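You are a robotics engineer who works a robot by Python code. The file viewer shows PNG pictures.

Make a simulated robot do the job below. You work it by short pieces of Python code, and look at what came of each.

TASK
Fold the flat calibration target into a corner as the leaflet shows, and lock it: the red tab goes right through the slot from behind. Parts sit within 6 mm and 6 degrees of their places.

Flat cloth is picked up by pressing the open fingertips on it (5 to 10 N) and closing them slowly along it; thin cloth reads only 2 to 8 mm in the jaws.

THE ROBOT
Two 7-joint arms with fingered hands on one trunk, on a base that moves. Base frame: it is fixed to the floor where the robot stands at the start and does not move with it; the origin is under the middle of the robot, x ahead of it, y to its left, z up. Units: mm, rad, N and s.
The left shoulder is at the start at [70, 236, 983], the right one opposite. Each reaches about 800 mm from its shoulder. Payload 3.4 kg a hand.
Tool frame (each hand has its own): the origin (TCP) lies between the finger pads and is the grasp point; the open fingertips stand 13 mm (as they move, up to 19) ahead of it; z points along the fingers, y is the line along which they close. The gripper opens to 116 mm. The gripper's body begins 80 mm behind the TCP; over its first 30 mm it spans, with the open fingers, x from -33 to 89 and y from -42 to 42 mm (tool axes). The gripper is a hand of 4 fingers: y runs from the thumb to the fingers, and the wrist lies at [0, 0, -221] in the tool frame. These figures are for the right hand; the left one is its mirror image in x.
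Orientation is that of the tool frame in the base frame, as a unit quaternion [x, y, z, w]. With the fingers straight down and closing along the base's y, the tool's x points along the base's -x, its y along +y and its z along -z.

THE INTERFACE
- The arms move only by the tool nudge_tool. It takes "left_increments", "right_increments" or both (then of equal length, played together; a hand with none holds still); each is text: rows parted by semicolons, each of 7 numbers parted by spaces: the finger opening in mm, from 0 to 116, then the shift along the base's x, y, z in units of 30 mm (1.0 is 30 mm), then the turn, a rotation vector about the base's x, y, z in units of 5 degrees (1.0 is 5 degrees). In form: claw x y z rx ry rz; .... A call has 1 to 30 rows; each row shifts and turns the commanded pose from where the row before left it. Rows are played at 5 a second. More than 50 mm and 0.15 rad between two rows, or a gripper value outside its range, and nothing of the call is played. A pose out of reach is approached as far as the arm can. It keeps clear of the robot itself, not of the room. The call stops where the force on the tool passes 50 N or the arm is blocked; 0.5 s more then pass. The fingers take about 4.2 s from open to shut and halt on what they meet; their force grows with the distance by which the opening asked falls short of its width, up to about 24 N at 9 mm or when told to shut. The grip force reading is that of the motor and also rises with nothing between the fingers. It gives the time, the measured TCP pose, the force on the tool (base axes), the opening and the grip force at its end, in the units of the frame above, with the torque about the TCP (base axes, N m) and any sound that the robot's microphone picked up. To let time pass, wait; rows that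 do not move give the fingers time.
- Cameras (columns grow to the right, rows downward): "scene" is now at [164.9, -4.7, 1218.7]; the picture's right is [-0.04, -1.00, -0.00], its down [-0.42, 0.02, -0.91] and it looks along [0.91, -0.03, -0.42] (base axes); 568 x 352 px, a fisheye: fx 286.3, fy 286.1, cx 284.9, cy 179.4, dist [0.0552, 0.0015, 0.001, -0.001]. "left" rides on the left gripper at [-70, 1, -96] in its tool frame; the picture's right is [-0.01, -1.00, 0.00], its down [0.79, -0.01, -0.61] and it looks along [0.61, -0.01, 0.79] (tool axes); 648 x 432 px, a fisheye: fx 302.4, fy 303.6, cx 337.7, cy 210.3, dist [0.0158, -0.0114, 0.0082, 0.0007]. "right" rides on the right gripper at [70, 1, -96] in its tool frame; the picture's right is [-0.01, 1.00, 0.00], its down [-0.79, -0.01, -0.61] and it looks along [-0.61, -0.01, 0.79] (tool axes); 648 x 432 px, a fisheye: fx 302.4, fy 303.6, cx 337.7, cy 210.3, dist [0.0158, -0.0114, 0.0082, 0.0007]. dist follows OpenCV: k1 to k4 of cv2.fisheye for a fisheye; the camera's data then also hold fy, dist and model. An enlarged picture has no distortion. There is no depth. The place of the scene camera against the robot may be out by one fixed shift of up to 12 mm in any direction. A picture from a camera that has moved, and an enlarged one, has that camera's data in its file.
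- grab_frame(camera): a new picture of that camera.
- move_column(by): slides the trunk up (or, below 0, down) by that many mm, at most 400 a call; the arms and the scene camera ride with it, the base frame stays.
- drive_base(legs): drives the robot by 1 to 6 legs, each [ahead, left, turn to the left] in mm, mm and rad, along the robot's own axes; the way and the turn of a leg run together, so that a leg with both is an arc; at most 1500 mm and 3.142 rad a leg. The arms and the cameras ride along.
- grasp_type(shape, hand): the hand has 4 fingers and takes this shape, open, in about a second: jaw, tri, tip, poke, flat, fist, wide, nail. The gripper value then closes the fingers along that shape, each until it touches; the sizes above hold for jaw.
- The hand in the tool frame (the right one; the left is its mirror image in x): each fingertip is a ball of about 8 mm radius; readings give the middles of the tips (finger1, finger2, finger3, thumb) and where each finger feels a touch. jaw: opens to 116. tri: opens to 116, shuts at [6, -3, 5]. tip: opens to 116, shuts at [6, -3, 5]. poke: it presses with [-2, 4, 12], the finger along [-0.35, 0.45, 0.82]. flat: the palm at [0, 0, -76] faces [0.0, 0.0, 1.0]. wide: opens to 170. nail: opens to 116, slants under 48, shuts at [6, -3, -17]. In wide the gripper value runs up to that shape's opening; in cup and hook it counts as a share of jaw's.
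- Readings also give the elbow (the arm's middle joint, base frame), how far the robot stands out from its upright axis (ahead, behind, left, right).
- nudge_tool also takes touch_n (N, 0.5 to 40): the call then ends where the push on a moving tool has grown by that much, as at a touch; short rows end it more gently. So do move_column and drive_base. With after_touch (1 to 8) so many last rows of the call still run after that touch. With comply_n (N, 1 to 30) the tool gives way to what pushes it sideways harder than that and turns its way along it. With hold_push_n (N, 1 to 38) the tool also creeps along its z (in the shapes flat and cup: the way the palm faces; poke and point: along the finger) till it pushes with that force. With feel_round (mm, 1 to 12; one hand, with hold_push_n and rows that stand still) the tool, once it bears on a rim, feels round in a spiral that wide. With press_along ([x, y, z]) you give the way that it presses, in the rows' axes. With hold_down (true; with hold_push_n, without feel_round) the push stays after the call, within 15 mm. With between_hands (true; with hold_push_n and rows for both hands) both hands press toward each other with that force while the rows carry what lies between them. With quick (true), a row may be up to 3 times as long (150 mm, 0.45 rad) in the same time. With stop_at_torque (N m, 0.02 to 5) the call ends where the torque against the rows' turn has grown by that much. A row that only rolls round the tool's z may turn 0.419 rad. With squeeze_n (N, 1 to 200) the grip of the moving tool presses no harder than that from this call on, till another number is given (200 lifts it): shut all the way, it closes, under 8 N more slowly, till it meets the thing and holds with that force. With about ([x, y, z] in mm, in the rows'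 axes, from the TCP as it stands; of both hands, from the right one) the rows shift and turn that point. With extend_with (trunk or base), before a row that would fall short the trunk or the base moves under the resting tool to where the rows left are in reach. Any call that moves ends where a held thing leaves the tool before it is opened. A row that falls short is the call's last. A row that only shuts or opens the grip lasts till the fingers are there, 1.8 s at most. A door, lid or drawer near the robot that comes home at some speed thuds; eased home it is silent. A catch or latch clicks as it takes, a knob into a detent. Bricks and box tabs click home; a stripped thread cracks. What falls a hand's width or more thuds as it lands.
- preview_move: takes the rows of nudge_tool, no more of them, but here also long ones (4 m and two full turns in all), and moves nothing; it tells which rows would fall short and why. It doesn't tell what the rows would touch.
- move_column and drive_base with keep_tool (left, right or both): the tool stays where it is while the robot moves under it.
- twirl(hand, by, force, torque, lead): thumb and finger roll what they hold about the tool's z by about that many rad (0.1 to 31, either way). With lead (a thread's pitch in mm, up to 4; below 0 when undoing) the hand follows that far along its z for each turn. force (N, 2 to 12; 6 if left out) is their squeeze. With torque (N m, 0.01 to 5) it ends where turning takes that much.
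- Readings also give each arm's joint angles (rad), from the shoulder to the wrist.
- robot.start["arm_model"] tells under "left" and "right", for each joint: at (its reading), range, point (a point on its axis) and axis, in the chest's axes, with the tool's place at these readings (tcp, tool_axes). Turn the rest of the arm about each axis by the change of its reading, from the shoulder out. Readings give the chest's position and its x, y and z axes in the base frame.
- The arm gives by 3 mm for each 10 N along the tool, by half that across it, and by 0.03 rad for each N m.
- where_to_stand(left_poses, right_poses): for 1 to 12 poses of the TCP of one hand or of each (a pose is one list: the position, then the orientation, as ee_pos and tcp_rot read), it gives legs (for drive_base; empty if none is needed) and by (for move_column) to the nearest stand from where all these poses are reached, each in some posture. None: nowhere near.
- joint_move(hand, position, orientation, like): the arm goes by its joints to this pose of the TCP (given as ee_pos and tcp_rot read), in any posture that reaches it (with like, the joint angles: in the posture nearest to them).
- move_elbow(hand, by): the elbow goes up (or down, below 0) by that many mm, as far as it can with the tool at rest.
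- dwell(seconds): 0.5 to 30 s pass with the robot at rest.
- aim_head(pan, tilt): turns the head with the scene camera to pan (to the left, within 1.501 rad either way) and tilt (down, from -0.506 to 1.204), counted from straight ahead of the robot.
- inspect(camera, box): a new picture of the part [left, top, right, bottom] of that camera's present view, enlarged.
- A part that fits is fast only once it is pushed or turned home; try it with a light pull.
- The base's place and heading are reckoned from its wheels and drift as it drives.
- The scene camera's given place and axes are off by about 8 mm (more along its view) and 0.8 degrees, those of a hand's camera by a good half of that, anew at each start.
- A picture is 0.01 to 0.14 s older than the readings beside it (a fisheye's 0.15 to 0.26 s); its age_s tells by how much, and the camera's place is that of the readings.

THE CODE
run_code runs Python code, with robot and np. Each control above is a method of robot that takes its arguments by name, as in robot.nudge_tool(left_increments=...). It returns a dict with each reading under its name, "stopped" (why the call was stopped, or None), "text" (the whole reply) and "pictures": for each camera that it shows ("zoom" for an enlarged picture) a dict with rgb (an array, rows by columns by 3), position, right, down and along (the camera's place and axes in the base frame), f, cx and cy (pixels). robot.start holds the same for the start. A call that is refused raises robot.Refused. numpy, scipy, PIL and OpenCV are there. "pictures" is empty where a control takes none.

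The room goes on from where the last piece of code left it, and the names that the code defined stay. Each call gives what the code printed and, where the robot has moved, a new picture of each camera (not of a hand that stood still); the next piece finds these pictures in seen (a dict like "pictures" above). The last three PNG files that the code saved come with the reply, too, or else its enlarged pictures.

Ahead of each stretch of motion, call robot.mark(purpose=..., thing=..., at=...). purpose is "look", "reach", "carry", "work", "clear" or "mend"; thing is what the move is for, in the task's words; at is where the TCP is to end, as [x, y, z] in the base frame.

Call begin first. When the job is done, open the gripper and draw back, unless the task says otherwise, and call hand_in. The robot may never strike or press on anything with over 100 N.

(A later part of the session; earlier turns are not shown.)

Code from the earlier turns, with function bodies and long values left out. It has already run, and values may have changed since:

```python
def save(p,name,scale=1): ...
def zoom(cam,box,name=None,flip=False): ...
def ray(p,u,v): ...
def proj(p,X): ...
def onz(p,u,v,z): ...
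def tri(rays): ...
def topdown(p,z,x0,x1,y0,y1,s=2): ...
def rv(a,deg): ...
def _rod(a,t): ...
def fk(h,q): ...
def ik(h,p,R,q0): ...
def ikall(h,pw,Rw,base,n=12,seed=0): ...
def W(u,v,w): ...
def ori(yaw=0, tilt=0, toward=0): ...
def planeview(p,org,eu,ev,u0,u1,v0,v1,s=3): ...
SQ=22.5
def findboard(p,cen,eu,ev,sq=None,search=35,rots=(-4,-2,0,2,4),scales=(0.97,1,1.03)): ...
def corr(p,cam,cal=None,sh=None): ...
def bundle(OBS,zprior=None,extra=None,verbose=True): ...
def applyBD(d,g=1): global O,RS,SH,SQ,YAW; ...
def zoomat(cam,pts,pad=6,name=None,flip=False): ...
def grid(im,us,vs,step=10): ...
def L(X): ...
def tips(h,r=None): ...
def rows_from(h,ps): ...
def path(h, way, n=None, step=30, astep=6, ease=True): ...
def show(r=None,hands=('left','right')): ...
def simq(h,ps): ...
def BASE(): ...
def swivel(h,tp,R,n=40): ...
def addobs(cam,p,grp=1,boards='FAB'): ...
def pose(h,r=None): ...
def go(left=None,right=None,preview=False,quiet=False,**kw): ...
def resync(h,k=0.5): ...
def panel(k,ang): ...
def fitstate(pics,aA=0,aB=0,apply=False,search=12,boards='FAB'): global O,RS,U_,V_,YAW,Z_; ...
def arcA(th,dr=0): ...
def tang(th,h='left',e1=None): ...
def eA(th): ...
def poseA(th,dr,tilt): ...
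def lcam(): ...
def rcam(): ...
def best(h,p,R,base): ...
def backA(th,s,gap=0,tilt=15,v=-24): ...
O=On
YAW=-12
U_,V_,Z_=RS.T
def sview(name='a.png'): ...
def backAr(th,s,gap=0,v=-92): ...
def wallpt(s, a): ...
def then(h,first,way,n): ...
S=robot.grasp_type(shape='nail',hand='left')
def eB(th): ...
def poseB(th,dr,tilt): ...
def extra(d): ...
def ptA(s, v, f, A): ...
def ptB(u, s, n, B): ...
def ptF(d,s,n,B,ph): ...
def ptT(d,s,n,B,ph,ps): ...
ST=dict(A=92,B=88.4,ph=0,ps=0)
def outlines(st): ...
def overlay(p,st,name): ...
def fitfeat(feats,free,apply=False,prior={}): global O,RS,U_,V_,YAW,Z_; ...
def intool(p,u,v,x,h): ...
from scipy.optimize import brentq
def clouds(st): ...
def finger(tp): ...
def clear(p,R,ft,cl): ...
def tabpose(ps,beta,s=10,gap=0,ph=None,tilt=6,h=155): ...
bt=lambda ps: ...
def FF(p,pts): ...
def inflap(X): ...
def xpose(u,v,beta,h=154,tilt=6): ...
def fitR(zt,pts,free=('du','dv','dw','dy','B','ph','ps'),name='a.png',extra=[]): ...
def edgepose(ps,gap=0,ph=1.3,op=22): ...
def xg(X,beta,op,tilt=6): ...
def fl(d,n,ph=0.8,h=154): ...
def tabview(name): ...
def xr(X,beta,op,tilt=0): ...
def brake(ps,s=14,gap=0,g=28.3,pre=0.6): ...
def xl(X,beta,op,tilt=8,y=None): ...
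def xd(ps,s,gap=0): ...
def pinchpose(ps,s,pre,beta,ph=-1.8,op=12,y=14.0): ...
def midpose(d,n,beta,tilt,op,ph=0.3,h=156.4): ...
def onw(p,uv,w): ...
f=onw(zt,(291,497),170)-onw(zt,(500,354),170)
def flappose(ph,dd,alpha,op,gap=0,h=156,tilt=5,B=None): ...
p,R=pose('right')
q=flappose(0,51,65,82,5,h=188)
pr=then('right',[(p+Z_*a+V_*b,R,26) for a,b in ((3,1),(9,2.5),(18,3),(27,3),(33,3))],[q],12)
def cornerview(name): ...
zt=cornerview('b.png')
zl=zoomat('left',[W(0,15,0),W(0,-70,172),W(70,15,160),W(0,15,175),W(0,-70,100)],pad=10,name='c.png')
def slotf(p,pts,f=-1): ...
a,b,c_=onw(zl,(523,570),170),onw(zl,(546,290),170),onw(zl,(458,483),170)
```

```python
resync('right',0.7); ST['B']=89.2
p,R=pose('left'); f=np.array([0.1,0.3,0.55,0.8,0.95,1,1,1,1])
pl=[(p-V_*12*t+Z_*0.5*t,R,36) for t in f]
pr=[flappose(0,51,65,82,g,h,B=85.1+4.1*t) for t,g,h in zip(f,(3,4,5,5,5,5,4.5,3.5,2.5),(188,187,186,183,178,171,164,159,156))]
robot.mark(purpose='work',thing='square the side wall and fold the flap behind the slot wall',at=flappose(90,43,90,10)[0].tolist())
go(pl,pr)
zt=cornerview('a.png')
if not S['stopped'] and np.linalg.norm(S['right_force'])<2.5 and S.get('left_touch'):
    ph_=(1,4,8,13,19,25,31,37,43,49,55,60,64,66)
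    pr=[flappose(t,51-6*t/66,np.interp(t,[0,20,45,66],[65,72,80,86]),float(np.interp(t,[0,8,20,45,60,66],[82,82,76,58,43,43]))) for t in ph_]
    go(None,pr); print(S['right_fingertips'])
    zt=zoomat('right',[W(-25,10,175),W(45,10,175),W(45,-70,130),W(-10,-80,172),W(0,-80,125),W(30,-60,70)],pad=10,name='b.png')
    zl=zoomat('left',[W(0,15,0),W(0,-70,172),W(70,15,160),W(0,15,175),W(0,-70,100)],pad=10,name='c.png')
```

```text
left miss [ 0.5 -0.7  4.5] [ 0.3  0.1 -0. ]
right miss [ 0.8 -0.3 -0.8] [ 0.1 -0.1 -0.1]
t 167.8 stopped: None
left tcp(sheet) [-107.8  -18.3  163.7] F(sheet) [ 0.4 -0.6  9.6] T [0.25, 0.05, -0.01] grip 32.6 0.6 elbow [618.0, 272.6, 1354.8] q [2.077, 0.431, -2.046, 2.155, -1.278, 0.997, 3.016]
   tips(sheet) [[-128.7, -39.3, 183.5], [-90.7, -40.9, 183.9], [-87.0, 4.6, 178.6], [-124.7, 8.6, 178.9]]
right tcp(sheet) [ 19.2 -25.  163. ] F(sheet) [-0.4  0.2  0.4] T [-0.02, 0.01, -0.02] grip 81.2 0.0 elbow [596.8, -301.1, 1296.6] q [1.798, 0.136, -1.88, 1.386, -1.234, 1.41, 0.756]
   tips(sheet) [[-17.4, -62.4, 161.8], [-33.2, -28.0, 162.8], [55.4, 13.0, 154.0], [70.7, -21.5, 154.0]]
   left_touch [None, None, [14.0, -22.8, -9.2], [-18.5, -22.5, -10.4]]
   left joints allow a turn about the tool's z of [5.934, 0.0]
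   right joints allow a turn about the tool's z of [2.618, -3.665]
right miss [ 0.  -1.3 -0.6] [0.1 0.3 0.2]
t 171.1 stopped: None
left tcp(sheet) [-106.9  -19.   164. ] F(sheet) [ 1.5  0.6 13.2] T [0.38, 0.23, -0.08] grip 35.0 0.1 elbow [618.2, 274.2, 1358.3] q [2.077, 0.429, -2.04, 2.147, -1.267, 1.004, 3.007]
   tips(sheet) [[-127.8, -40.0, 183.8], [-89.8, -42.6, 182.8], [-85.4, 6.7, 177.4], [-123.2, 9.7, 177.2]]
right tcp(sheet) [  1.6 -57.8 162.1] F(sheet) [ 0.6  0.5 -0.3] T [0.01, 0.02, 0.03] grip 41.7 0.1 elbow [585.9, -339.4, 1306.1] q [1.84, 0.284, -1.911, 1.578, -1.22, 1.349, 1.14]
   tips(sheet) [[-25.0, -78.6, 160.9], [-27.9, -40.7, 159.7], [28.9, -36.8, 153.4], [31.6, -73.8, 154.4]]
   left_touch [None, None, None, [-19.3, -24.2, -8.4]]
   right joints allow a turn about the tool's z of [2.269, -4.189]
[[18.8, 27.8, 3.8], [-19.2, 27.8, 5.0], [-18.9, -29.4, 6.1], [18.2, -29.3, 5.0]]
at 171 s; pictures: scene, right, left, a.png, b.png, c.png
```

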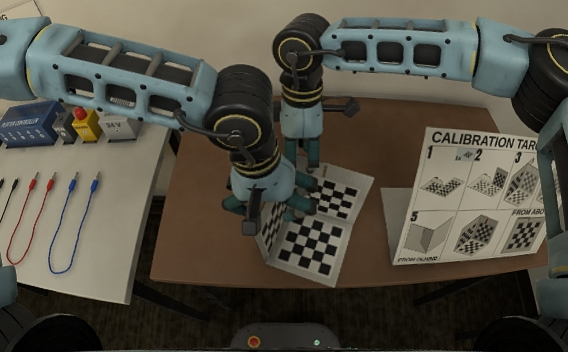

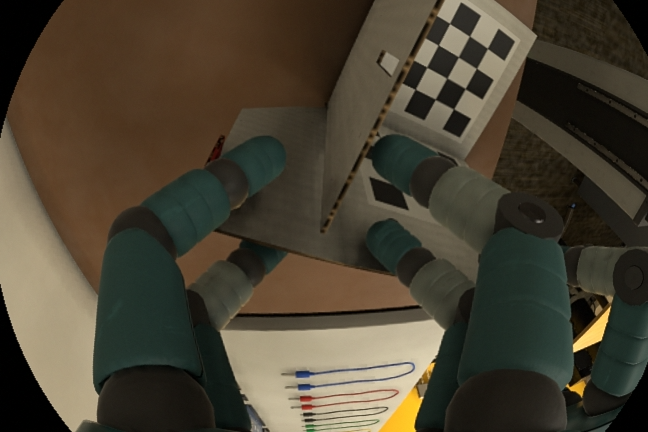

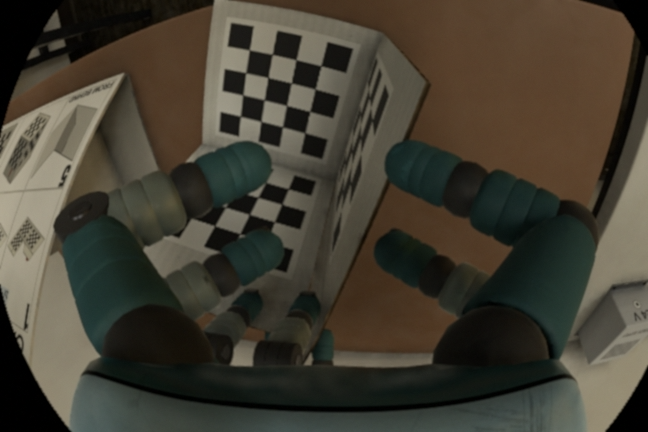

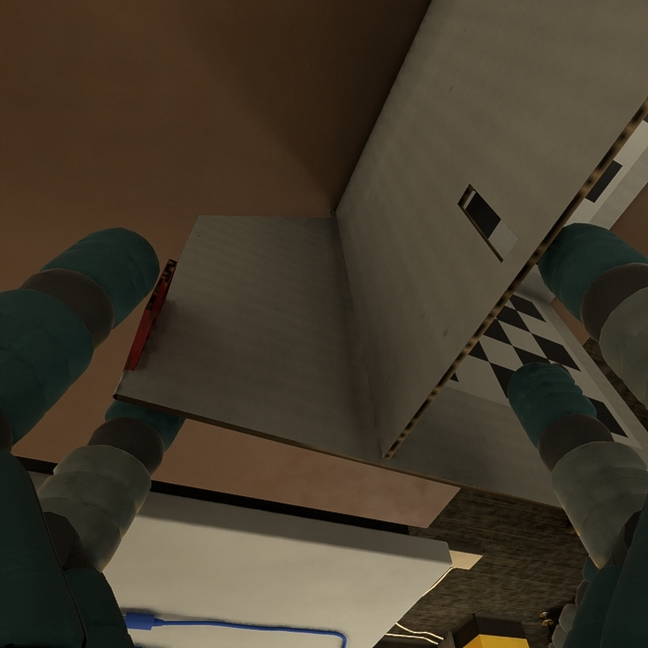

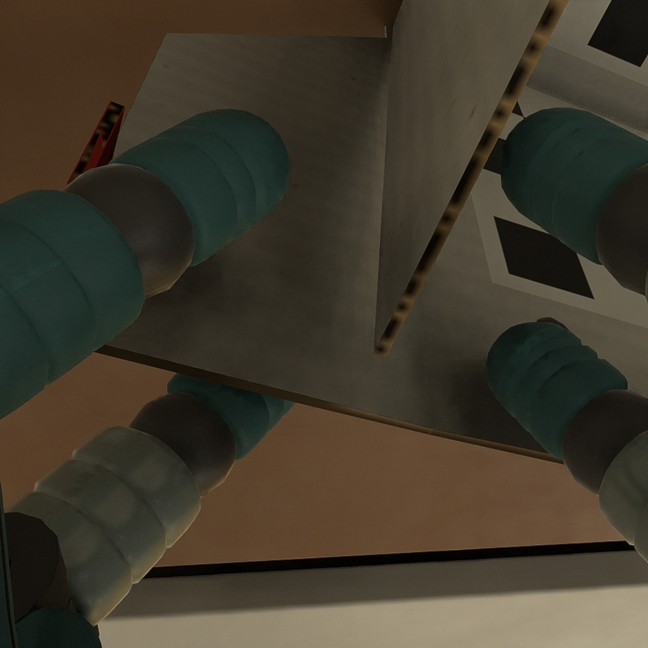

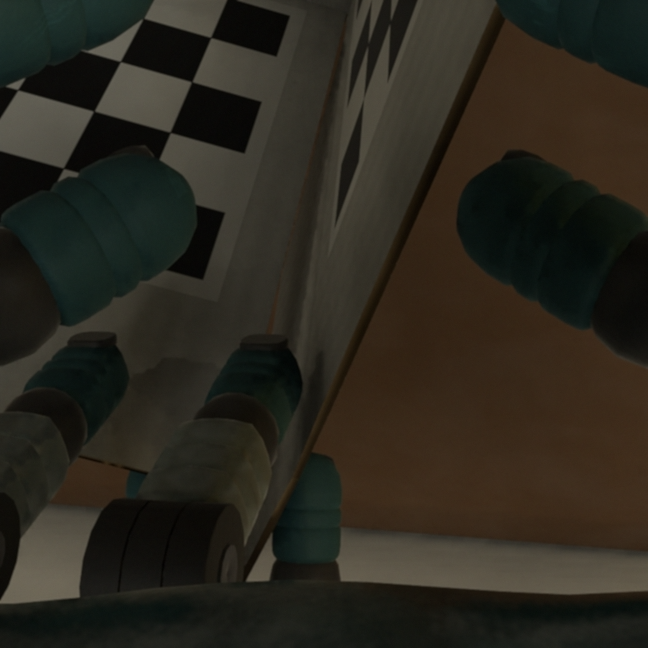

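```python
piv=W(-140,0,0); Rr=rv([0,0,1],-18); O=piv+Rr@(O-piv); YAW-=18; RS=rv([0,0,1],YAW); U_,V_,Z_=RS.T
sz=sview('b.png'); x=fitstate([sz],aA=91,boards='FA',apply=True,search=18); x=fitstate([sz],aA=91,boards='FA',apply=True); print(O,YAW)
ST['ph']=4; ST['B']=87
fitR(zt,dict(flow=(167,33),tiplow=(124,106),Acorner=(374,351),origin=(392,36),hinge=(415,429)),free=('du','dv','dw','dy','A','B','ph'),extra=slotf(rcam(),[(384,50),(398,62),(392,76),(376,61)]))
show()
zb=zoomat('left',tips('left')[2:],pad=55,name='c.png')
```

```text
F 0.91 16 0 | A 0.52 7 91 | 
 du -2.0 dv -3.5 dyaw -0.76 A 85.2 B 0.0 rms 0.22
F 0.95 16 0 | A 0.51 9 91 | 
 du -0.0 dv -0.0 dyaw -0.01 A 85.2 B 0.0 rms 0.22
[714.2 -72.  851.1] -25.776556380480866
{'du': '-0.2+-0.2', 'dv': '1.4+-0.3', 'dw': '1.1+-0.4', 'dy': '-0.1+-0.3', 'A': '84.4+-0.1', 'B': '85.3+-0.2', 'ph': '3.5+-0.5'} res [-0.1 -1.3 -0.8  0.6  0.1 -1.2 -1.6 -3.4  3.1  1.5 -1.   0.6  0.8 -0.3
 -1.1  2.   0.1  2.  -0.1  0.5]
tips [[ -3.6 -37.2 159.8]
 [-18.6  -2.3 158.7]
 [ 33.9  19.7 152.3]
 [ 48.4 -14.4 153.3]]
hinge [ 63.5   9.1 153. ] tab tip [ 62.3  -6.8 154.3]
Y' (array([ -3.8,  50.7, 157. ]), array([51.7, 63.3]))
Y (array([-20.9,  16.8, 158.7]), array([18. , 80.9]))
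X (array([ 30.1,  -8.8, 154.2]), array([-8.4, 30.3]))
X' (array([ 46.6,  24.4, 152.4]), array([24.6, 13.3]))
t 171.1 stopped: None
left tcp(sheet) [-100.4   -7.4  162.9] F(sheet) [ 1.3  1.1 13.2] T [0.38, 0.23, -0.08] grip 35.0 0.1 elbow [618.2, 274.2, 1358.3] q [2.077, 0.429, -2.04, 2.147, -1.267, 1.004, 3.007]
   tips(sheet) [[-113.3, -34.0, 182.8], [-76.5, -24.1, 181.7], [-88.4, 23.9, 176.3], [-125.1, 14.4, 176.2]]
right tcp(sheet) [ 14.9  -8.9 161. ] F(sheet) [ 0.5  0.7 -0.3] T [0.01, 0.02, 0.03] grip 41.7 0.1 elbow [585.9, -339.4, 1306.1] q [1.84, 0.284, -1.911, 1.578, -1.22, 1.349, 1.14]
   tips(sheet) [[-3.6, -37.2, 159.8], [-18.6, -2.3, 158.7], [33.9, 19.7, 152.3], [48.4, -14.4, 153.3]]
   left_touch [None, None, None, [-19.3, -24.2, -8.4]]
   right joints allow a turn about the tool's z of [2.269, -4.189]
at 171 s; pictures: b.png, a.png, c.png
```

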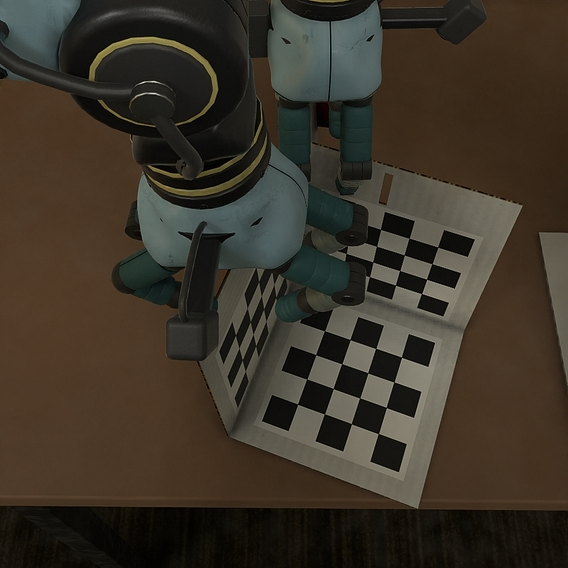

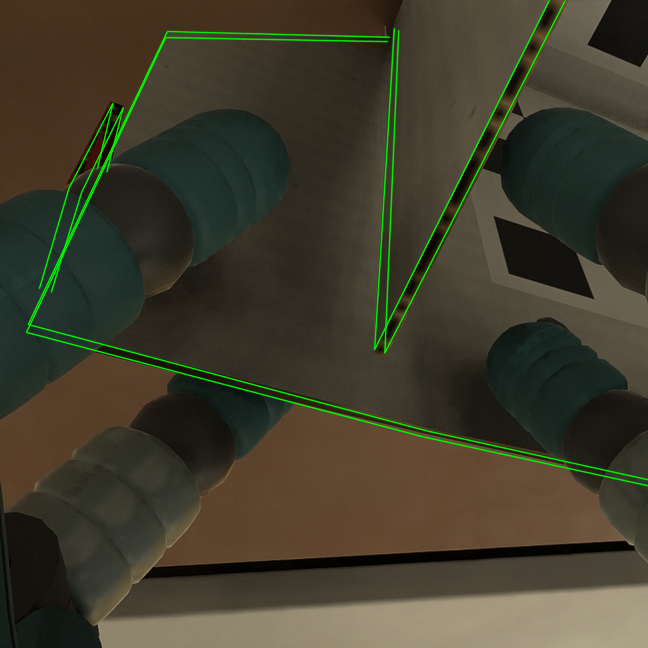

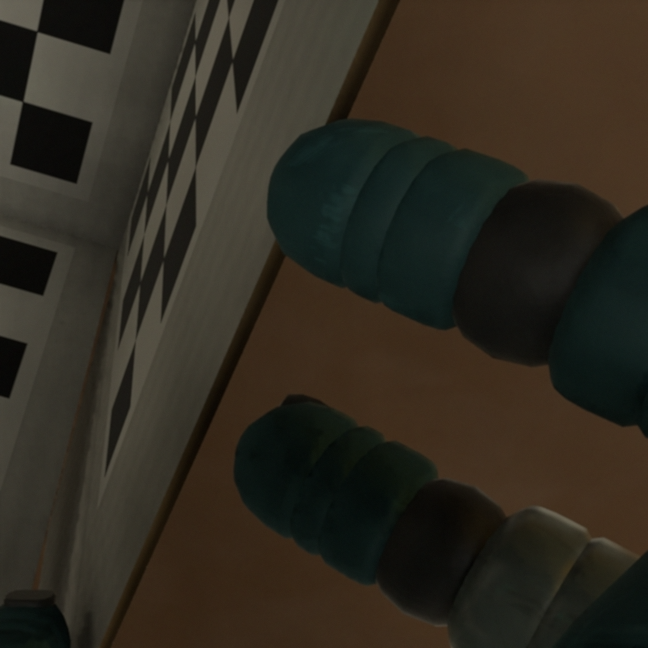

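```python
resync('right',1.0)
def foldpose(ph,op,uq=-20,gapP=0,gapQ=0,B=None,h=157,tilt=4):
    B=ST['B'] if B is None else B; g=op+16
    def geo(dd):
        P_=ptF(dd,h,-(7.8+gapP),B,ph); dr=0
        for _ in range(6):
            Q_=ptB(uq,h,max(8.0,7.6+8*np.sin(-dr))+gapQ,B); dr=np.arctan2(P_[1]-Q_[1],P_[0]-Q_[0])
        return P_,Q_,dr
    dd=brentq(lambda x:np.linalg.norm((geo(x)[0]-geo(x)[1])[:2])-g,15,90); P_,Q_,dr=geo(dd)
    R=ori(90+np.degrees(dr),tilt,np.degrees(dr)); foldpose.info=(round(dd,1),round(np.degrees(dr),1))
    return W(*((P_+Q_)/2))-R@np.array([-19,0,5.]),R,op
piv=W(-124.5,13,0)
def turned(q,a): Rr=rv([0,0,1],a); return piv+Rr@(q[0]-piv),Rr@q[1],q[2]
q=foldpose(1,55,gapP=1.5); print(foldpose.info)
robot.mark(purpose='mend',thing='calibration target, turned under the hands',at=turned(q,8)[0].tolist())
p,R=pose('right')
pr=then('right',[(p+V_*3,R,43)],[q],4)+[turned(q,a) for a in (0.8,2.2,4,5.8,7.3,8.3,8.5)]
go(None,pr); print(S['right_fingertips'])
Rr=rv([0,0,1],8); pv=W(-140,0,0); O=pv+Rr@(O-pv); YAW+=8; RS=rv([0,0,1],YAW); U_,V_,Z_=RS.T
sz=sview(None); x=fitstate([sz],aA=91,boards='FA',apply=True,search=18)
zt=cornerview('b.png')
zb=zoomat('left',tips('left')[2:],pad=55,name='c.png')
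```

```text
(45.6, np.float64(13.4))
right miss [-0.5 -0.  -0.8] [-0.4  0.5  0.3]
t 173.7 stopped: None
left tcp(sheet) [-102.5   -5.9  164.4] F(sheet) [-1.8  4.2 15.2] T [0.37, 0.21, -0.05] grip 35.8 0.0 elbow [617.3, 275.8, 1355.7] q [2.077, 0.431, -2.042, 2.149, -1.265, 1.007, 3.005]
   tips(sheet) [[-115.4, -32.5, 184.2], [-78.6, -22.6, 183.2], [-90.4, 25.4, 177.8], [-127.6, 16.3, 178.3]]
right tcp(sheet) [ 19.8  16.3 159.8] F(sheet) [-0.2 -3.3  0.6] T [0.0, 0.04, 0.15] grip 54.5 0.0 elbow [593.9, -317.0, 1299.9] q [1.819, 0.197, -1.902, 1.464, -1.223, 1.361, 1.138]
   tips(sheet) [[-6.1, -15.1, 157.9], [-21.4, 20.3, 157.9], [44.2, 46.6, 152.3], [59.2, 12.2, 152.4]]
   left_touch [None, None, None, [-16.8, -23.9, -7.8]]
   right_touch [None, [-23.6, 34.6, 5.2], None, None]
   right joints allow a turn about the tool's z of [2.269, -4.189]
[[19.2, 35.6, 4.9], [-19.3, 36.4, 4.7], [-18.9, -34.5, 4.8], [18.6, -35.4, 4.8]]
F 0.88 16 0 | A 0.5 5 91 | 
 du -0.4 dv -4.1 dyaw -0.87 A 85.5 B 0.0 rms 0.19
at 174 s; pictures: scene, right, b.png, c.png
```

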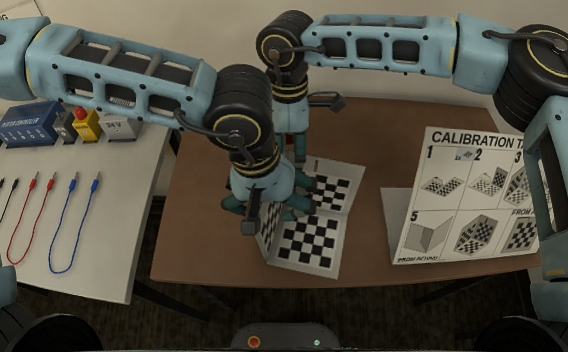

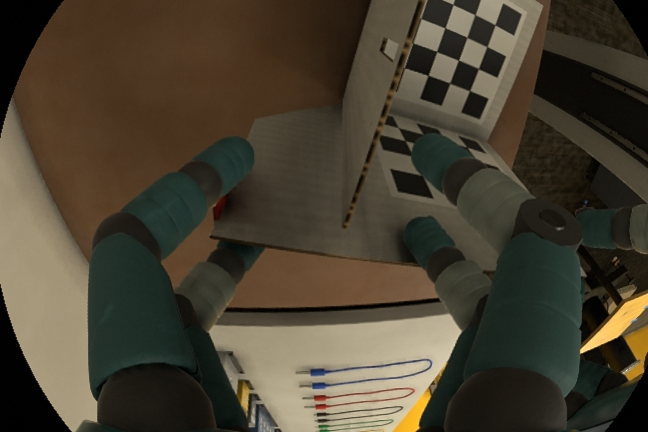

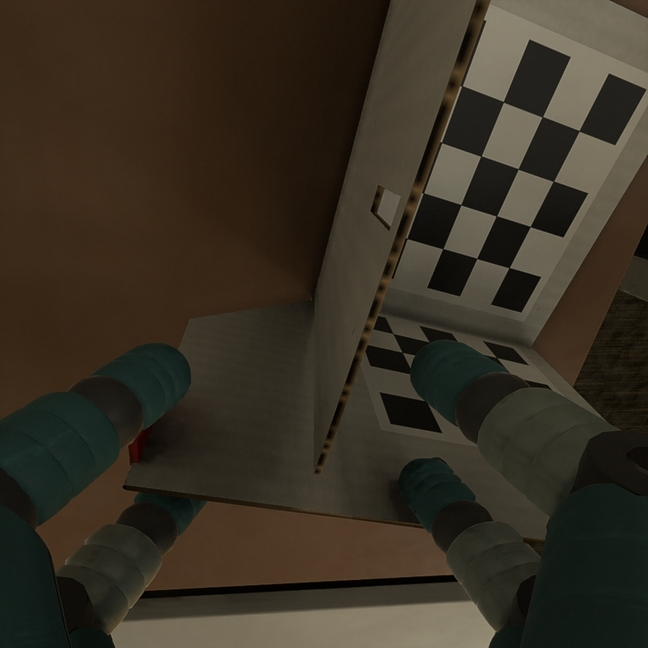

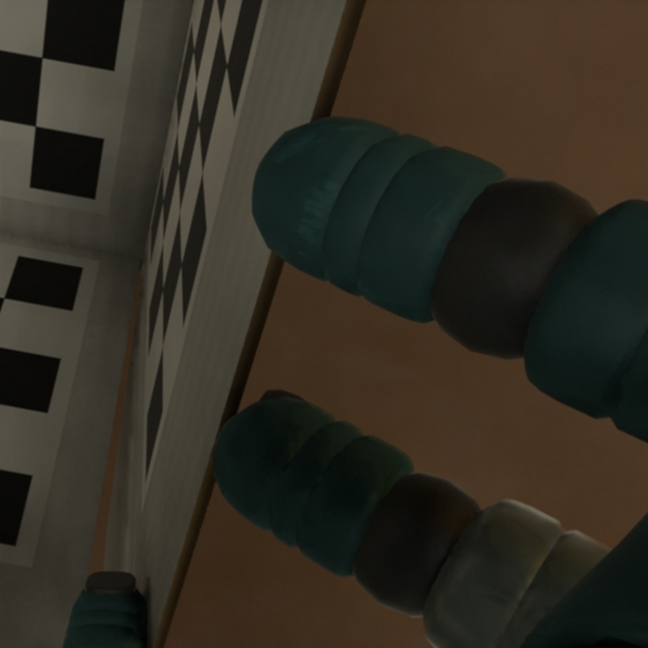

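```python
ST['ph']=1.5
fitR(zt,dict(ftop=(124,486),flow=(189,320),Acorner=(314,472),origin=(314,300),basetop=(139,462)),free=('du','dv','dw','dy','A','B','ph'),extra=slotf(zt,[(380,184),(401,196),(391,231),(371,210)]))
resync('right',1.0)
ph_=(3,7,12,18,24,30,36,42,47,51,54)
pr=[]
for t in ph_:
    q=foldpose(t,55 if t<33 else 49,uq=-20+2*min(1,t/50),gapQ=0.5); pr.append(q)
    ft=np.array([[19,1,5],[-19,1,5],[-19,-1,5],[19,-1,5.]]); ft[:,1]*=q[2]/2+8
    print(t,foldpose.info,{('f1','f2','f3','th')[i]+k:round(float(v),1) for (i,k),v in clear(q[0],q[1],ft,clouds(dict(ST,ph=t))).items() if v<6})
```

```text
{'du': '-0.4+-0.2', 'dv': '1.4+-0.1', 'dw': '0.8+-0.4', 'dy': '0.2+-0.2', 'A': '84.0+-0.1', 'B': '86.2+-0.4', 'ph': '-1.1+-1.1'} res [ 2.5 -0.9 -0.  -0.2 -0.2  0.6 -0.9 -2.5 -2.3  1.  -0.5  0.6  0.8 -0.6
 -0.5 -0.5  0.1  0.9 -0.4 -0. ]
tips [[ -8.3 -30.9 157.1]
 [-19.    6.1 157.1]
 [ 49.4  23.8 151.5]
 [ 59.9 -12.2 151.7]]
hinge [ 63.6  11.5 152.8] tab tip [ 63.7  -4.5 153.8]
Y' (array([-12.5,  41.2, 155.5]), array([42.3, 72.1]))
Y (array([-22.4,   4.1, 157.9]), array([ 5.3, 82.6]))
X (array([ 46.4, -12.6, 153.5]), array([-12.4,  14.1]))
X' (array([ 56.2,  23.5, 151.3]), array([23.6,  3.8]))
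touch (array([-21.7,  -0.6, 157.6]), array([ 0.7, 82. ]))
3 (46.1, np.float64(11.2)) {'f2B': -0.2, 'f3F': -0.9, 'f3T': 2.2, 'thT': 2.9}
7 (46.6, np.float64(8.5)) {'f2B': -0.2, 'f3F': -0.9, 'f3T': 2.1, 'thT': 2.7}
12 (47.3, np.float64(5.1)) {'f2B': -0.2, 'f3F': -0.9, 'f3T': 1.9, 'thT': 2.7}
18 (48.4, np.float64(0.8)) {'f2B': -0.1, 'f3F': -0.9, 'f3T': 1.7, 'thT': 2.8}
24 (49.6, np.float64(-3.6)) {'f2B': -0.0, 'f3F': -0.9, 'f3T': 1.5, 'thT': 3.1}
30 (51.2, np.float64(-7.8)) {'f2B': 0.1, 'f3F': -0.9, 'f3T': 1.2, 'thT': 3.6}
36 (46.4, np.float64(-10.1)) {'f2B': 0.1, 'f3F': -0.9, 'f3T': 3.5, 'thT': 1.6}
42 (48.5, np.float64(-14.7)) {'f2B': 0.3, 'f3F': -0.9, 'f3T': 2.8, 'thT': 2.5}
47 (50.5, np.float64(-18.7)) {'f2B': 0.4, 'f3F': -0.9, 'f3T': 2.2, 'thA': 6.0, 'thT': 3.7}
51 (52.2, np.float64(-22.1)) {'f2B': 0.4, 'f3F': -0.9, 'f3T': 1.6, 'thA': 2.6, 'thT': 5.0}
54 (53.5, np.float64(-24.7)) {'f2B': 0.5, 'f3F': -0.9, 'f3T': 1.2, 'thA': -0.1}
at 174 s; pictures: a.png
```

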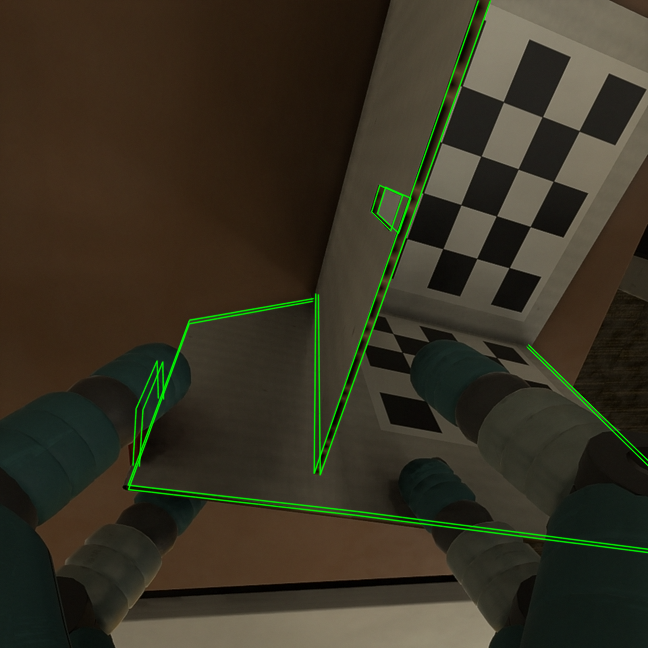

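```python
robot.mark(purpose='work',thing='fold the flap behind the slot wall',at=flappose(90,43,90,10)[0].tolist())
pr=[foldpose(t,55 if t<21 else (52 if t<33 else 49),uq=-19.5+1.5*min(1,max(t,0)/47),gapQ=-2.2,h=156) for t in (-2,1,4,8,13,18,24,30,36,41,45,47)]
go(None,pr); print(S['right_fingertips'])
sz=sview(None); x=fitstate([sz],aA=88,boards='FA',apply=True,search=18)
zt=cornerview('b.png'); overlay(zt,dict(ST,ph=47),'a.png')
zb=zoomat('left',tips('left')[2:],pad=55,name='c.png')
```

```text
right miss [0.4 0.3 0.5] [-0.  -0.   0.2]
t 176.7 stopped: None
left tcp(sheet) [-101.7  -11.5  162.3] F(sheet) [-0.4  2.4 14.1] T [0.37, 0.19, -0.01] grip 35.7 0.0 elbow [619.3, 275.5, 1359.0] q [2.079, 0.431, -2.04, 2.15, -1.265, 1.007, 3.009]
   tips(sheet) [[-117.8, -36.3, 182.1], [-80.0, -31.1, 181.0], [-85.8, 18.1, 175.7], [-123.9, 13.7, 176.1]]
right tcp(sheet) [  6.5 -26.7 161.7] F(sheet) [ 1.6  0.1 -1.5] T [-0.05, -0.03, 0.15] grip 48.1 0.1 elbow [578.5, -345.1, 1317.5] q [1.909, 0.311, -1.974, 1.662, -1.194, 1.246, 1.791]
   tips(sheet) [[-30.0, -33.5, 159.1], [-17.0, 2.5, 158.9], [42.0, -19.7, 154.1], [31.4, -55.3, 155.1]]
   left_touch [None, None, None, [-17.3, -25.3, -7.0]]
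   right_touch [None, [-24.8, 36.0, -0.4], [-12.3, -28.5, 5.0], None]
   right joints allow a turn about the tool's z of [1.571, -4.712]
[[19.0, 31.7, 4.8], [-19.2, 31.9, 5.0], [-18.9, -31.3, 5.4], [18.2, -33.6, 4.3]]
F 0.86 16 0 | A 0.6 8 88 | 
 du 0.5 dv -5.0 dyaw -1.15 A 86.1 B 0.0 rms 0.21
at 177 s; pictures: scene, right, b.png, a.png, c.png
```

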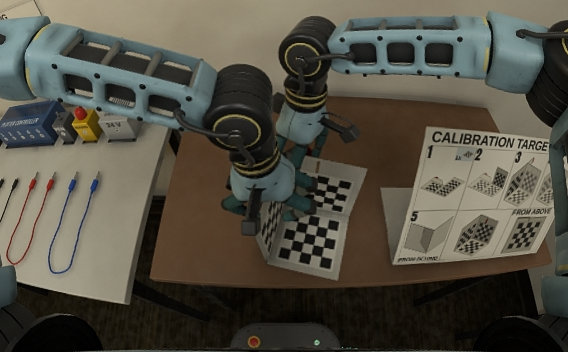

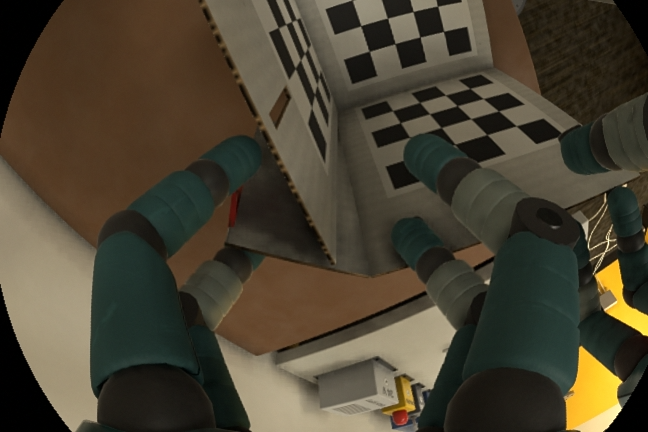

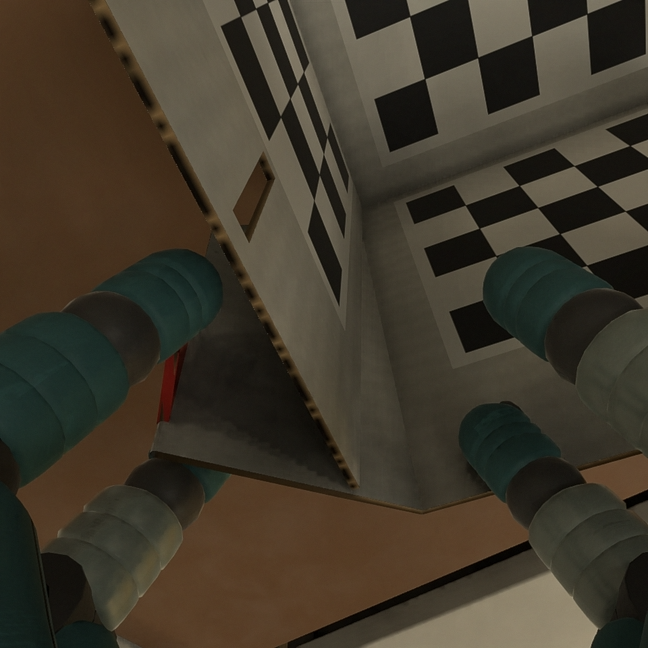

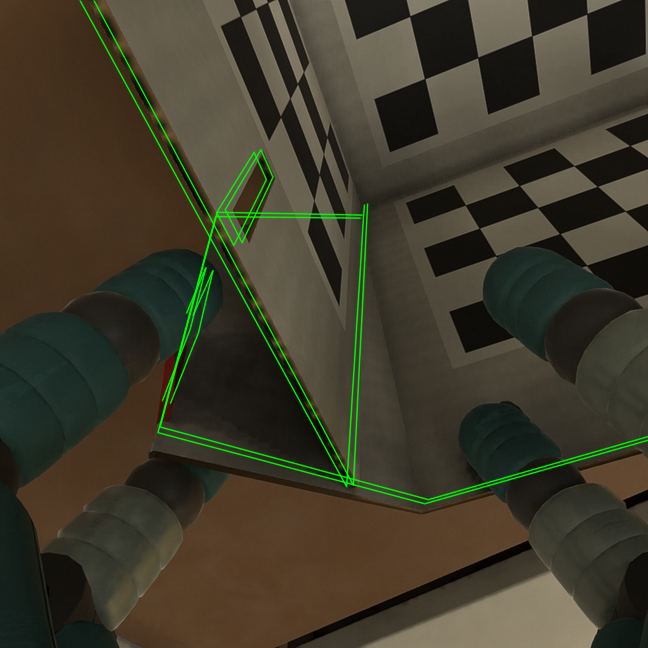

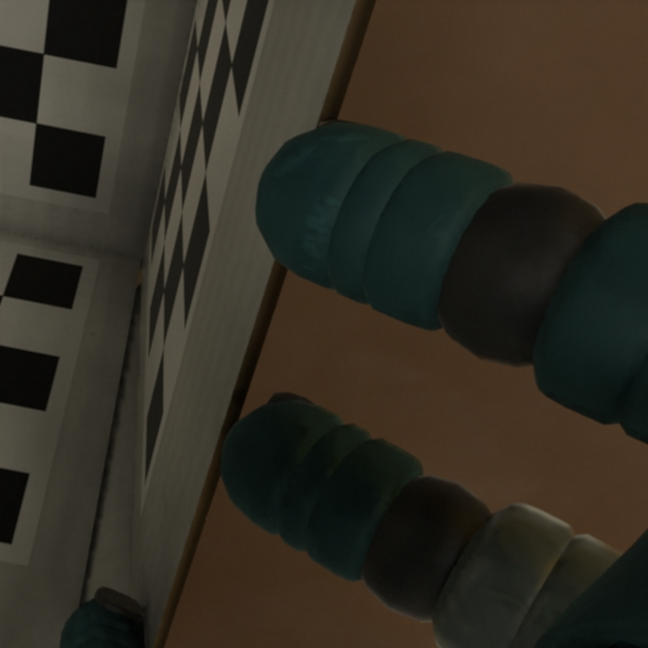

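```python
ST['ph']=42
def floorf():
    rp=rcam(); mx,o=findboard(rp,*panel('F',0),search=8,rots=(0,),scales=(1,))
    return [(rp,lambda d,i=i,j=j:np.array([i*SQ-73.5,j*SQ-73.5,0]),(a,b),0.5) for i,j,a,b in o]
fitR(zt,dict(ftop=(152,450),Acorner=(349,488),hinge=(422,512),basetop=(168,422)),free=('du','dv','dw','dy','A','B','ph'),extra=slotf(zt,[(263,154),(233,210),(248,241),(275,180)],1)+floorf())
resync('right',1.0)
def rep(q,st):
    ft=np.array([[19,1,5],[-19,1,5],[-19,-1,5],[19,-1,5.]]); ft[:,1]*=q[2]/2+8
    return {('f1','f2','f3','th')[i]+k:round(float(v),1) for (i,k),v in clear(q[0],q[1],ft,clouds(st)).items() if v<6}
print(rep((*pose('right'),48),ST))
for t,B,op,uq in ((ST['ph'],ST['B'],48,-17),(50,87.5,43,-14),(56,89,37,-12.5),(62,89.3,34,-12),(68,89.3,31,-12)):
    q=foldpose(t,op,uq=uq,gapQ=-1.5,B=B,h=156); print(t,foldpose.info,L(q[0]),rep(q,dict(ST,ph=t,B=B,A=89.5)),ptT(16,147,0,B,t,91))
print(L(pose('right')[0]))
```

```text
{'du': '1.2+-0.1', 'dv': '0.3+-0.1', 'dw': '0.0+-0.3', 'dy': '-0.0+-0.1', 'A': '84.8+-0.1', 'B': '85.5+-0.1', 'ph': '43.7+-0.5'} res [ 2.8  0.1  1.2 -0.8  0.5 -1.1 -3.2 -0.2  0.1 -2.6 -1.6 -0.3 -0.4  1.1
  0.1 -1.6 -0.7  0.5 -1.3  1.6]
tips [[-31.2 -29.4 159.1]
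 [-18.9   6.7 158.9]
 [ 40.6 -14.2 154.1]
 [ 30.7 -50.  155.1]]
hinge [ 46.9 -29.4 156. ] tab tip [ 35.6 -40.7 156.9]
Y' (array([  4.1,  54.2, 157. ]), array([55. , 55.3]))
Y (array([-11.9,  19.6, 159.7]), array([20.7, 71.9]))
X (array([ 45.2,  -6.7, 153.3]), array([-6.5, 15.2]))
X' (array([ 62.8,  26. , 151.4]), array([26. , -2.9]))
touch (array([-17.3,  16.4, 165.9]), array([17.6, 77.3]))
touch (array([ 45.5,   0.5, 153.5]), array([ 0.7, 14.8]))
{'f2B': -4.5, 'f3F': -1.8, 'f3T': 2.4, 'thA': 5.7, 'thT': 2.5}
43.742077677974656 (48.8, np.float64(-17.7)) [  8.  -24.1 161.1] {'f2B': -1.6, 'f3F': -0.9, 'f3T': 2.4, 'thT': 2.5} [ 35.6 -41.3 149.9]
50 (48.4, np.float64(-22.8)) [  6.2 -31.5 160.9] {'f2B': -2.2, 'f3F': -0.9, 'f3T': 3.0, 'thT': 2.6} [ 29.6 -49.8 148.5]
56 (45.2, np.float64(-26.3)) [  3.2 -35.8 160.5] {'f2A': 5.0, 'f2B': -2.8, 'f3F': -1.0, 'f3T': 5.0, 'thT': 1.1} [ 23.6 -56.1 147.2]
62 (44.5, np.float64(-30.6)) [  0.2 -37.5 160.5] {'f2A': 4.6, 'f2B': -3.0, 'f3F': -1.0, 'f3T': 5.8, 'thA': 1.5, 'thT': 0.7} [ 17.4 -58.7 146.9]
68 (43.3, np.float64(-34.5)) [ -3.1 -37.9 160.5] {'f2A': 4.5, 'f2B': -3.1, 'f3F': -1.0, 'thA': -4.9, 'thT': 0.1} [ 11.  -59.8 146.9]
[  5.2 -22.  161.7]
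at 177 s; pictures: a.png
```

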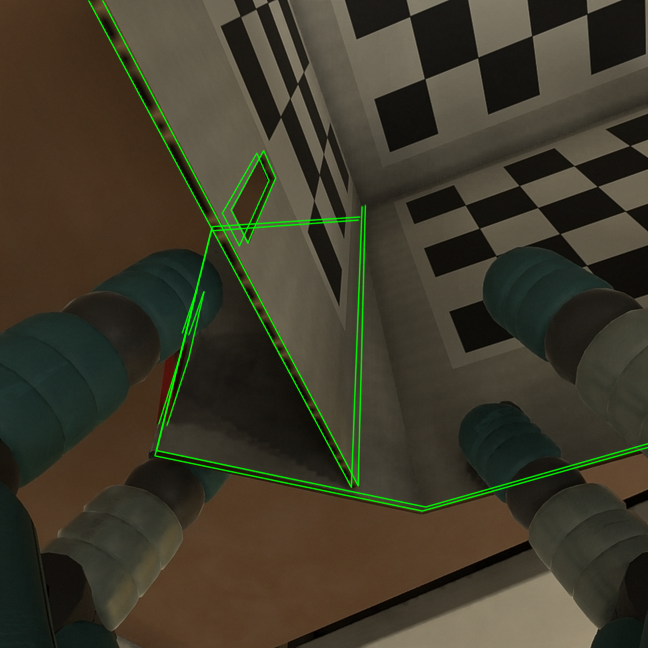

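```python
print(L(foldpose(43.7,48,uq=-19,gapQ=-3.8,gapP=-1,h=156.5)[0]))
f=np.array([0.04,0.13,0.26,0.41,0.56,0.71,0.84,0.94,1]); ops=(49,49,46,43,43,40,37,37,37)
p,R=pose('left'); pl=[(p-V_*11*t+Z_*0.6*t,R,36) for t in f]
pr=[]
for t,o_ in zip(f,ops):
    q=foldpose(43.7+18.3*t,48-11.5*t,uq=-19+4.5*t,gapQ=-3.8+1.2*t,gapP=-1,B=85.5+3.7*t,h=156.5); pr.append((q[0],q[1],o_))
print(foldpose.info)
go(pl,pr); print(S['right_fingertips'])
sz=sview(None); x=fitstate([sz],aA=90,boards='FA',search=18)
zt=cornerview('b.png'); overlay(zt,dict(ST,ph=62,B=89.2,A=89),'a.png')
zb=zoomat('left',tips('left')[2:],pad=55,name='c.png')
```

```text
[  5.5 -22.4 161.5]
(44.9, np.float64(-31.3))
left miss [-0.6 -1.3  5.7] [ 0.7  0.3 -0. ]
right miss [ 1.1 -1.4  2.3] [ 0.3 -0.1  0.1]
t 178.9 stopped: None
left tcp(sheet) [-104.7  -20.   163.7] F(sheet) [-1.7  4.1 15.9] T [0.42, 0.14, -0.04] grip 35.7 0.0 elbow [616.5, 259.9, 1370.0] q [2.124, 0.367, -2.072, 2.133, -1.22, 0.958, 3.011]
   tips(sheet) [[-120.3, -45.2, 183.4], [-82.7, -39.2, 182.3], [-89.4, 9.9, 177.1], [-126.5, 5.1, 177.7]]
right tcp(sheet) [ -0.5 -38.4 163.3] F(sheet) [ 3.2 -3.   0.6] T [0.09, -0.01, 0.05] grip 36.9 0.1 elbow [571.6, -362.1, 1329.1] q [1.944, 0.374, -2.005, 1.756, -1.201, 1.197, 2.018]
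   tips(sheet) [[-34.1, -40.8, 160.4], [-13.8, -8.8, 160.6], [32.6, -35.6, 156.7], [11.2, -66.7, 156.6]]
   left_touch [None, None, None, [-14.1, -25.1, -6.5]]
   right_touch [None, [-25.6, 33.9, -3.9], [-13.0, -24.1, 4.9], None]
   left joints allow a turn about the tool's z of [6.109, 0.0]
   right joints allow a turn about the tool's z of [1.047, -5.061]
[[19.5, 27.2, 4.8], [-18.4, 26.4, 4.7], [-19.5, -27.3, 4.7], [18.2, -25.1, 4.8]]
F 0.85 15 0 | A 0.6 8 90 | 
 du -1.9 dv -3.9 dyaw -1.07 A 89.7 B 0.0 rms 0.18
at 179 s; pictures: scene, right, left, b.png, a.png, c.png
```

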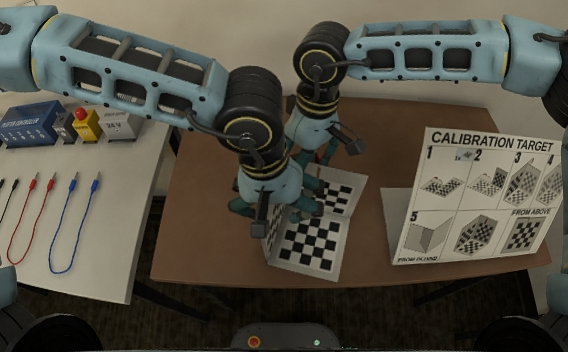

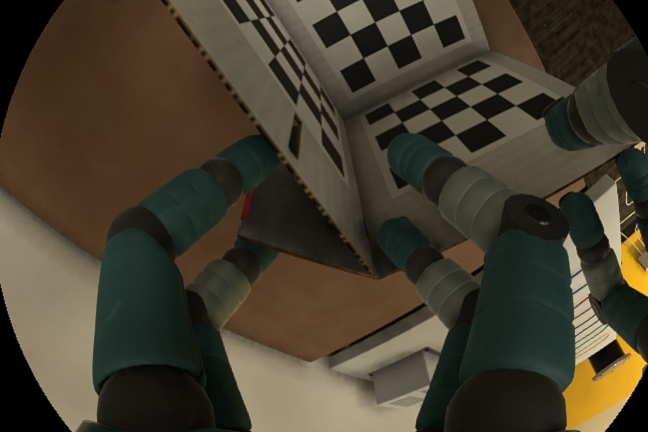

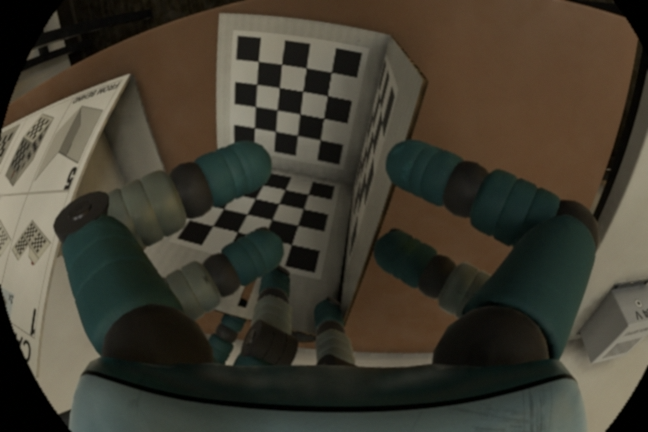

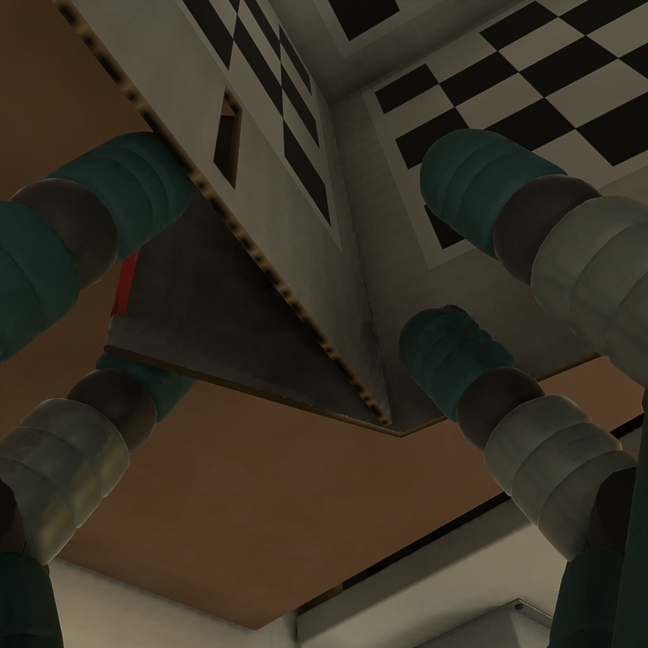

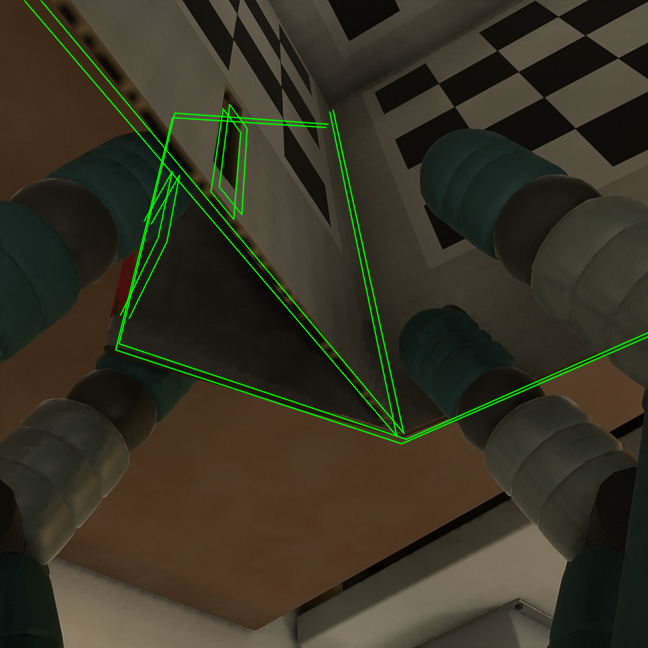

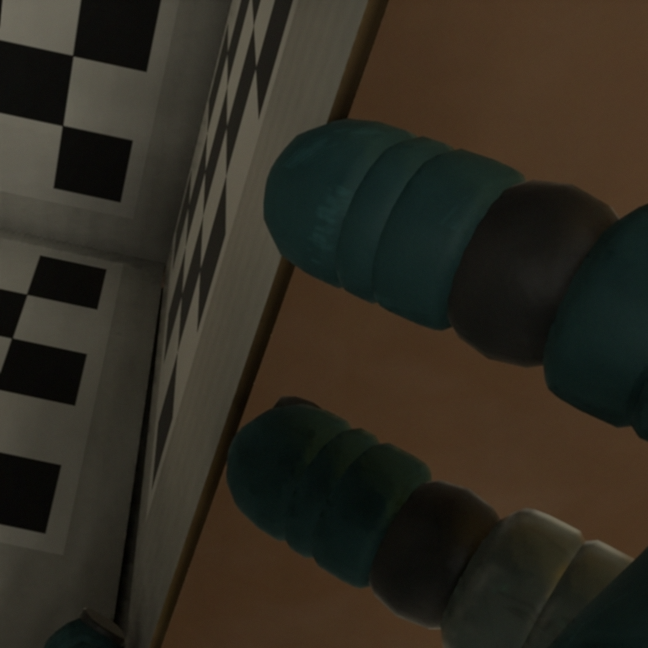

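```python
ST.update(ph=61,B=88.5,A=88.5)
fitR(zt,dict(ftop=(105,345),Acorner=(385,426),hinge=(401,435),basetop=(123,315)),free=('du','dv','dw','dy','A','B','ph'),extra=slotf(zt,[(225,85),(213,162),(235,189),(242,111)],1)+floorf())
resync('right',1.0); print(rep((*pose('right'),37),ST))
for t in (70,75,80,85,90): print(t,ptT(16,147,0,ST['B'],t,91),ptT(0,147,0,ST['B'],t,91),ptA(147,-59.5,-1,ST['A']))
print(onw(zt,(388,425),170),onw(zt,(401,435),170),onw(zt,(106,348),170))
```

```text
{'du': '-1.0+-0.1', 'dv': '-3.3+-0.1', 'dw': '-0.7+-0.3', 'dy': '-2.0+-0.1', 'A': '88.4+-0.1', 'B': '88.6+-0.1', 'ph': '57.3+-0.4'} res [ 3.1 -0.1 -0.6 -0.5  0.6 -1.  -3.9 -0.2  0.9 -1.  -0.   0.4 -0.   2.2
  0.9 -1.3 -0.8  0.1 -0.7  0.7]
tips [[-31.8 -38.6 161.1]
 [-12.6  -5.9 161.3]
 [ 34.7 -31.1 157.4]
 [ 14.4 -62.9 157.3]]
hinge [ 35.9 -47.1 154.4] tab tip [ 22.3 -55.5 154.6]
Y' (array([ 16.8,  52.5, 160.9]), array([53.1, 42.7]))
Y (array([ -0.4,  18.7, 161.9]), array([19.6, 60.4]))
X (array([ 46.2,  -7.6, 157.4]), array([-7.4, 14.2]))
X' (array([ 62.1,  26.7, 156.5]), array([26.7, -2.2]))
touch (array([ -9.6,  15.7, 171.3]), array([16.8, 69.7]))
touch (array([ 46.5,  -0.4, 157.3]), array([-0.1, 13.8]))
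{'f2B': -2.6, 'f3F': -2.0, 'f3T': 4.0, 'thA': 1.9, 'thT': 2.4}
70 [  8.8 -58.4 147.6] [ 23.9 -53.2 147.5] [  4.9 -59.5 146.1]
75 [  3.4 -58.6 147.6] [ 18.9 -54.7 147.5] [  4.9 -59.5 146.1]
80 [ -2.  -58.4 147.6] [ 13.8 -55.9 147.6] [  4.9 -59.5 146.1]
85 [ -7.4 -57.7 147.6] [  8.6 -56.6 147.6] [  4.9 -59.5 146.1]
90 [-12.7 -56.5 147.6] [  3.3 -56.8 147.6] [  4.9 -59.5 146.1]
[  5.    0.5 170. ] [  4.    4.9 170. ] [ 37.2 -46.1 170. ]
at 179 s; pictures: a.png
```

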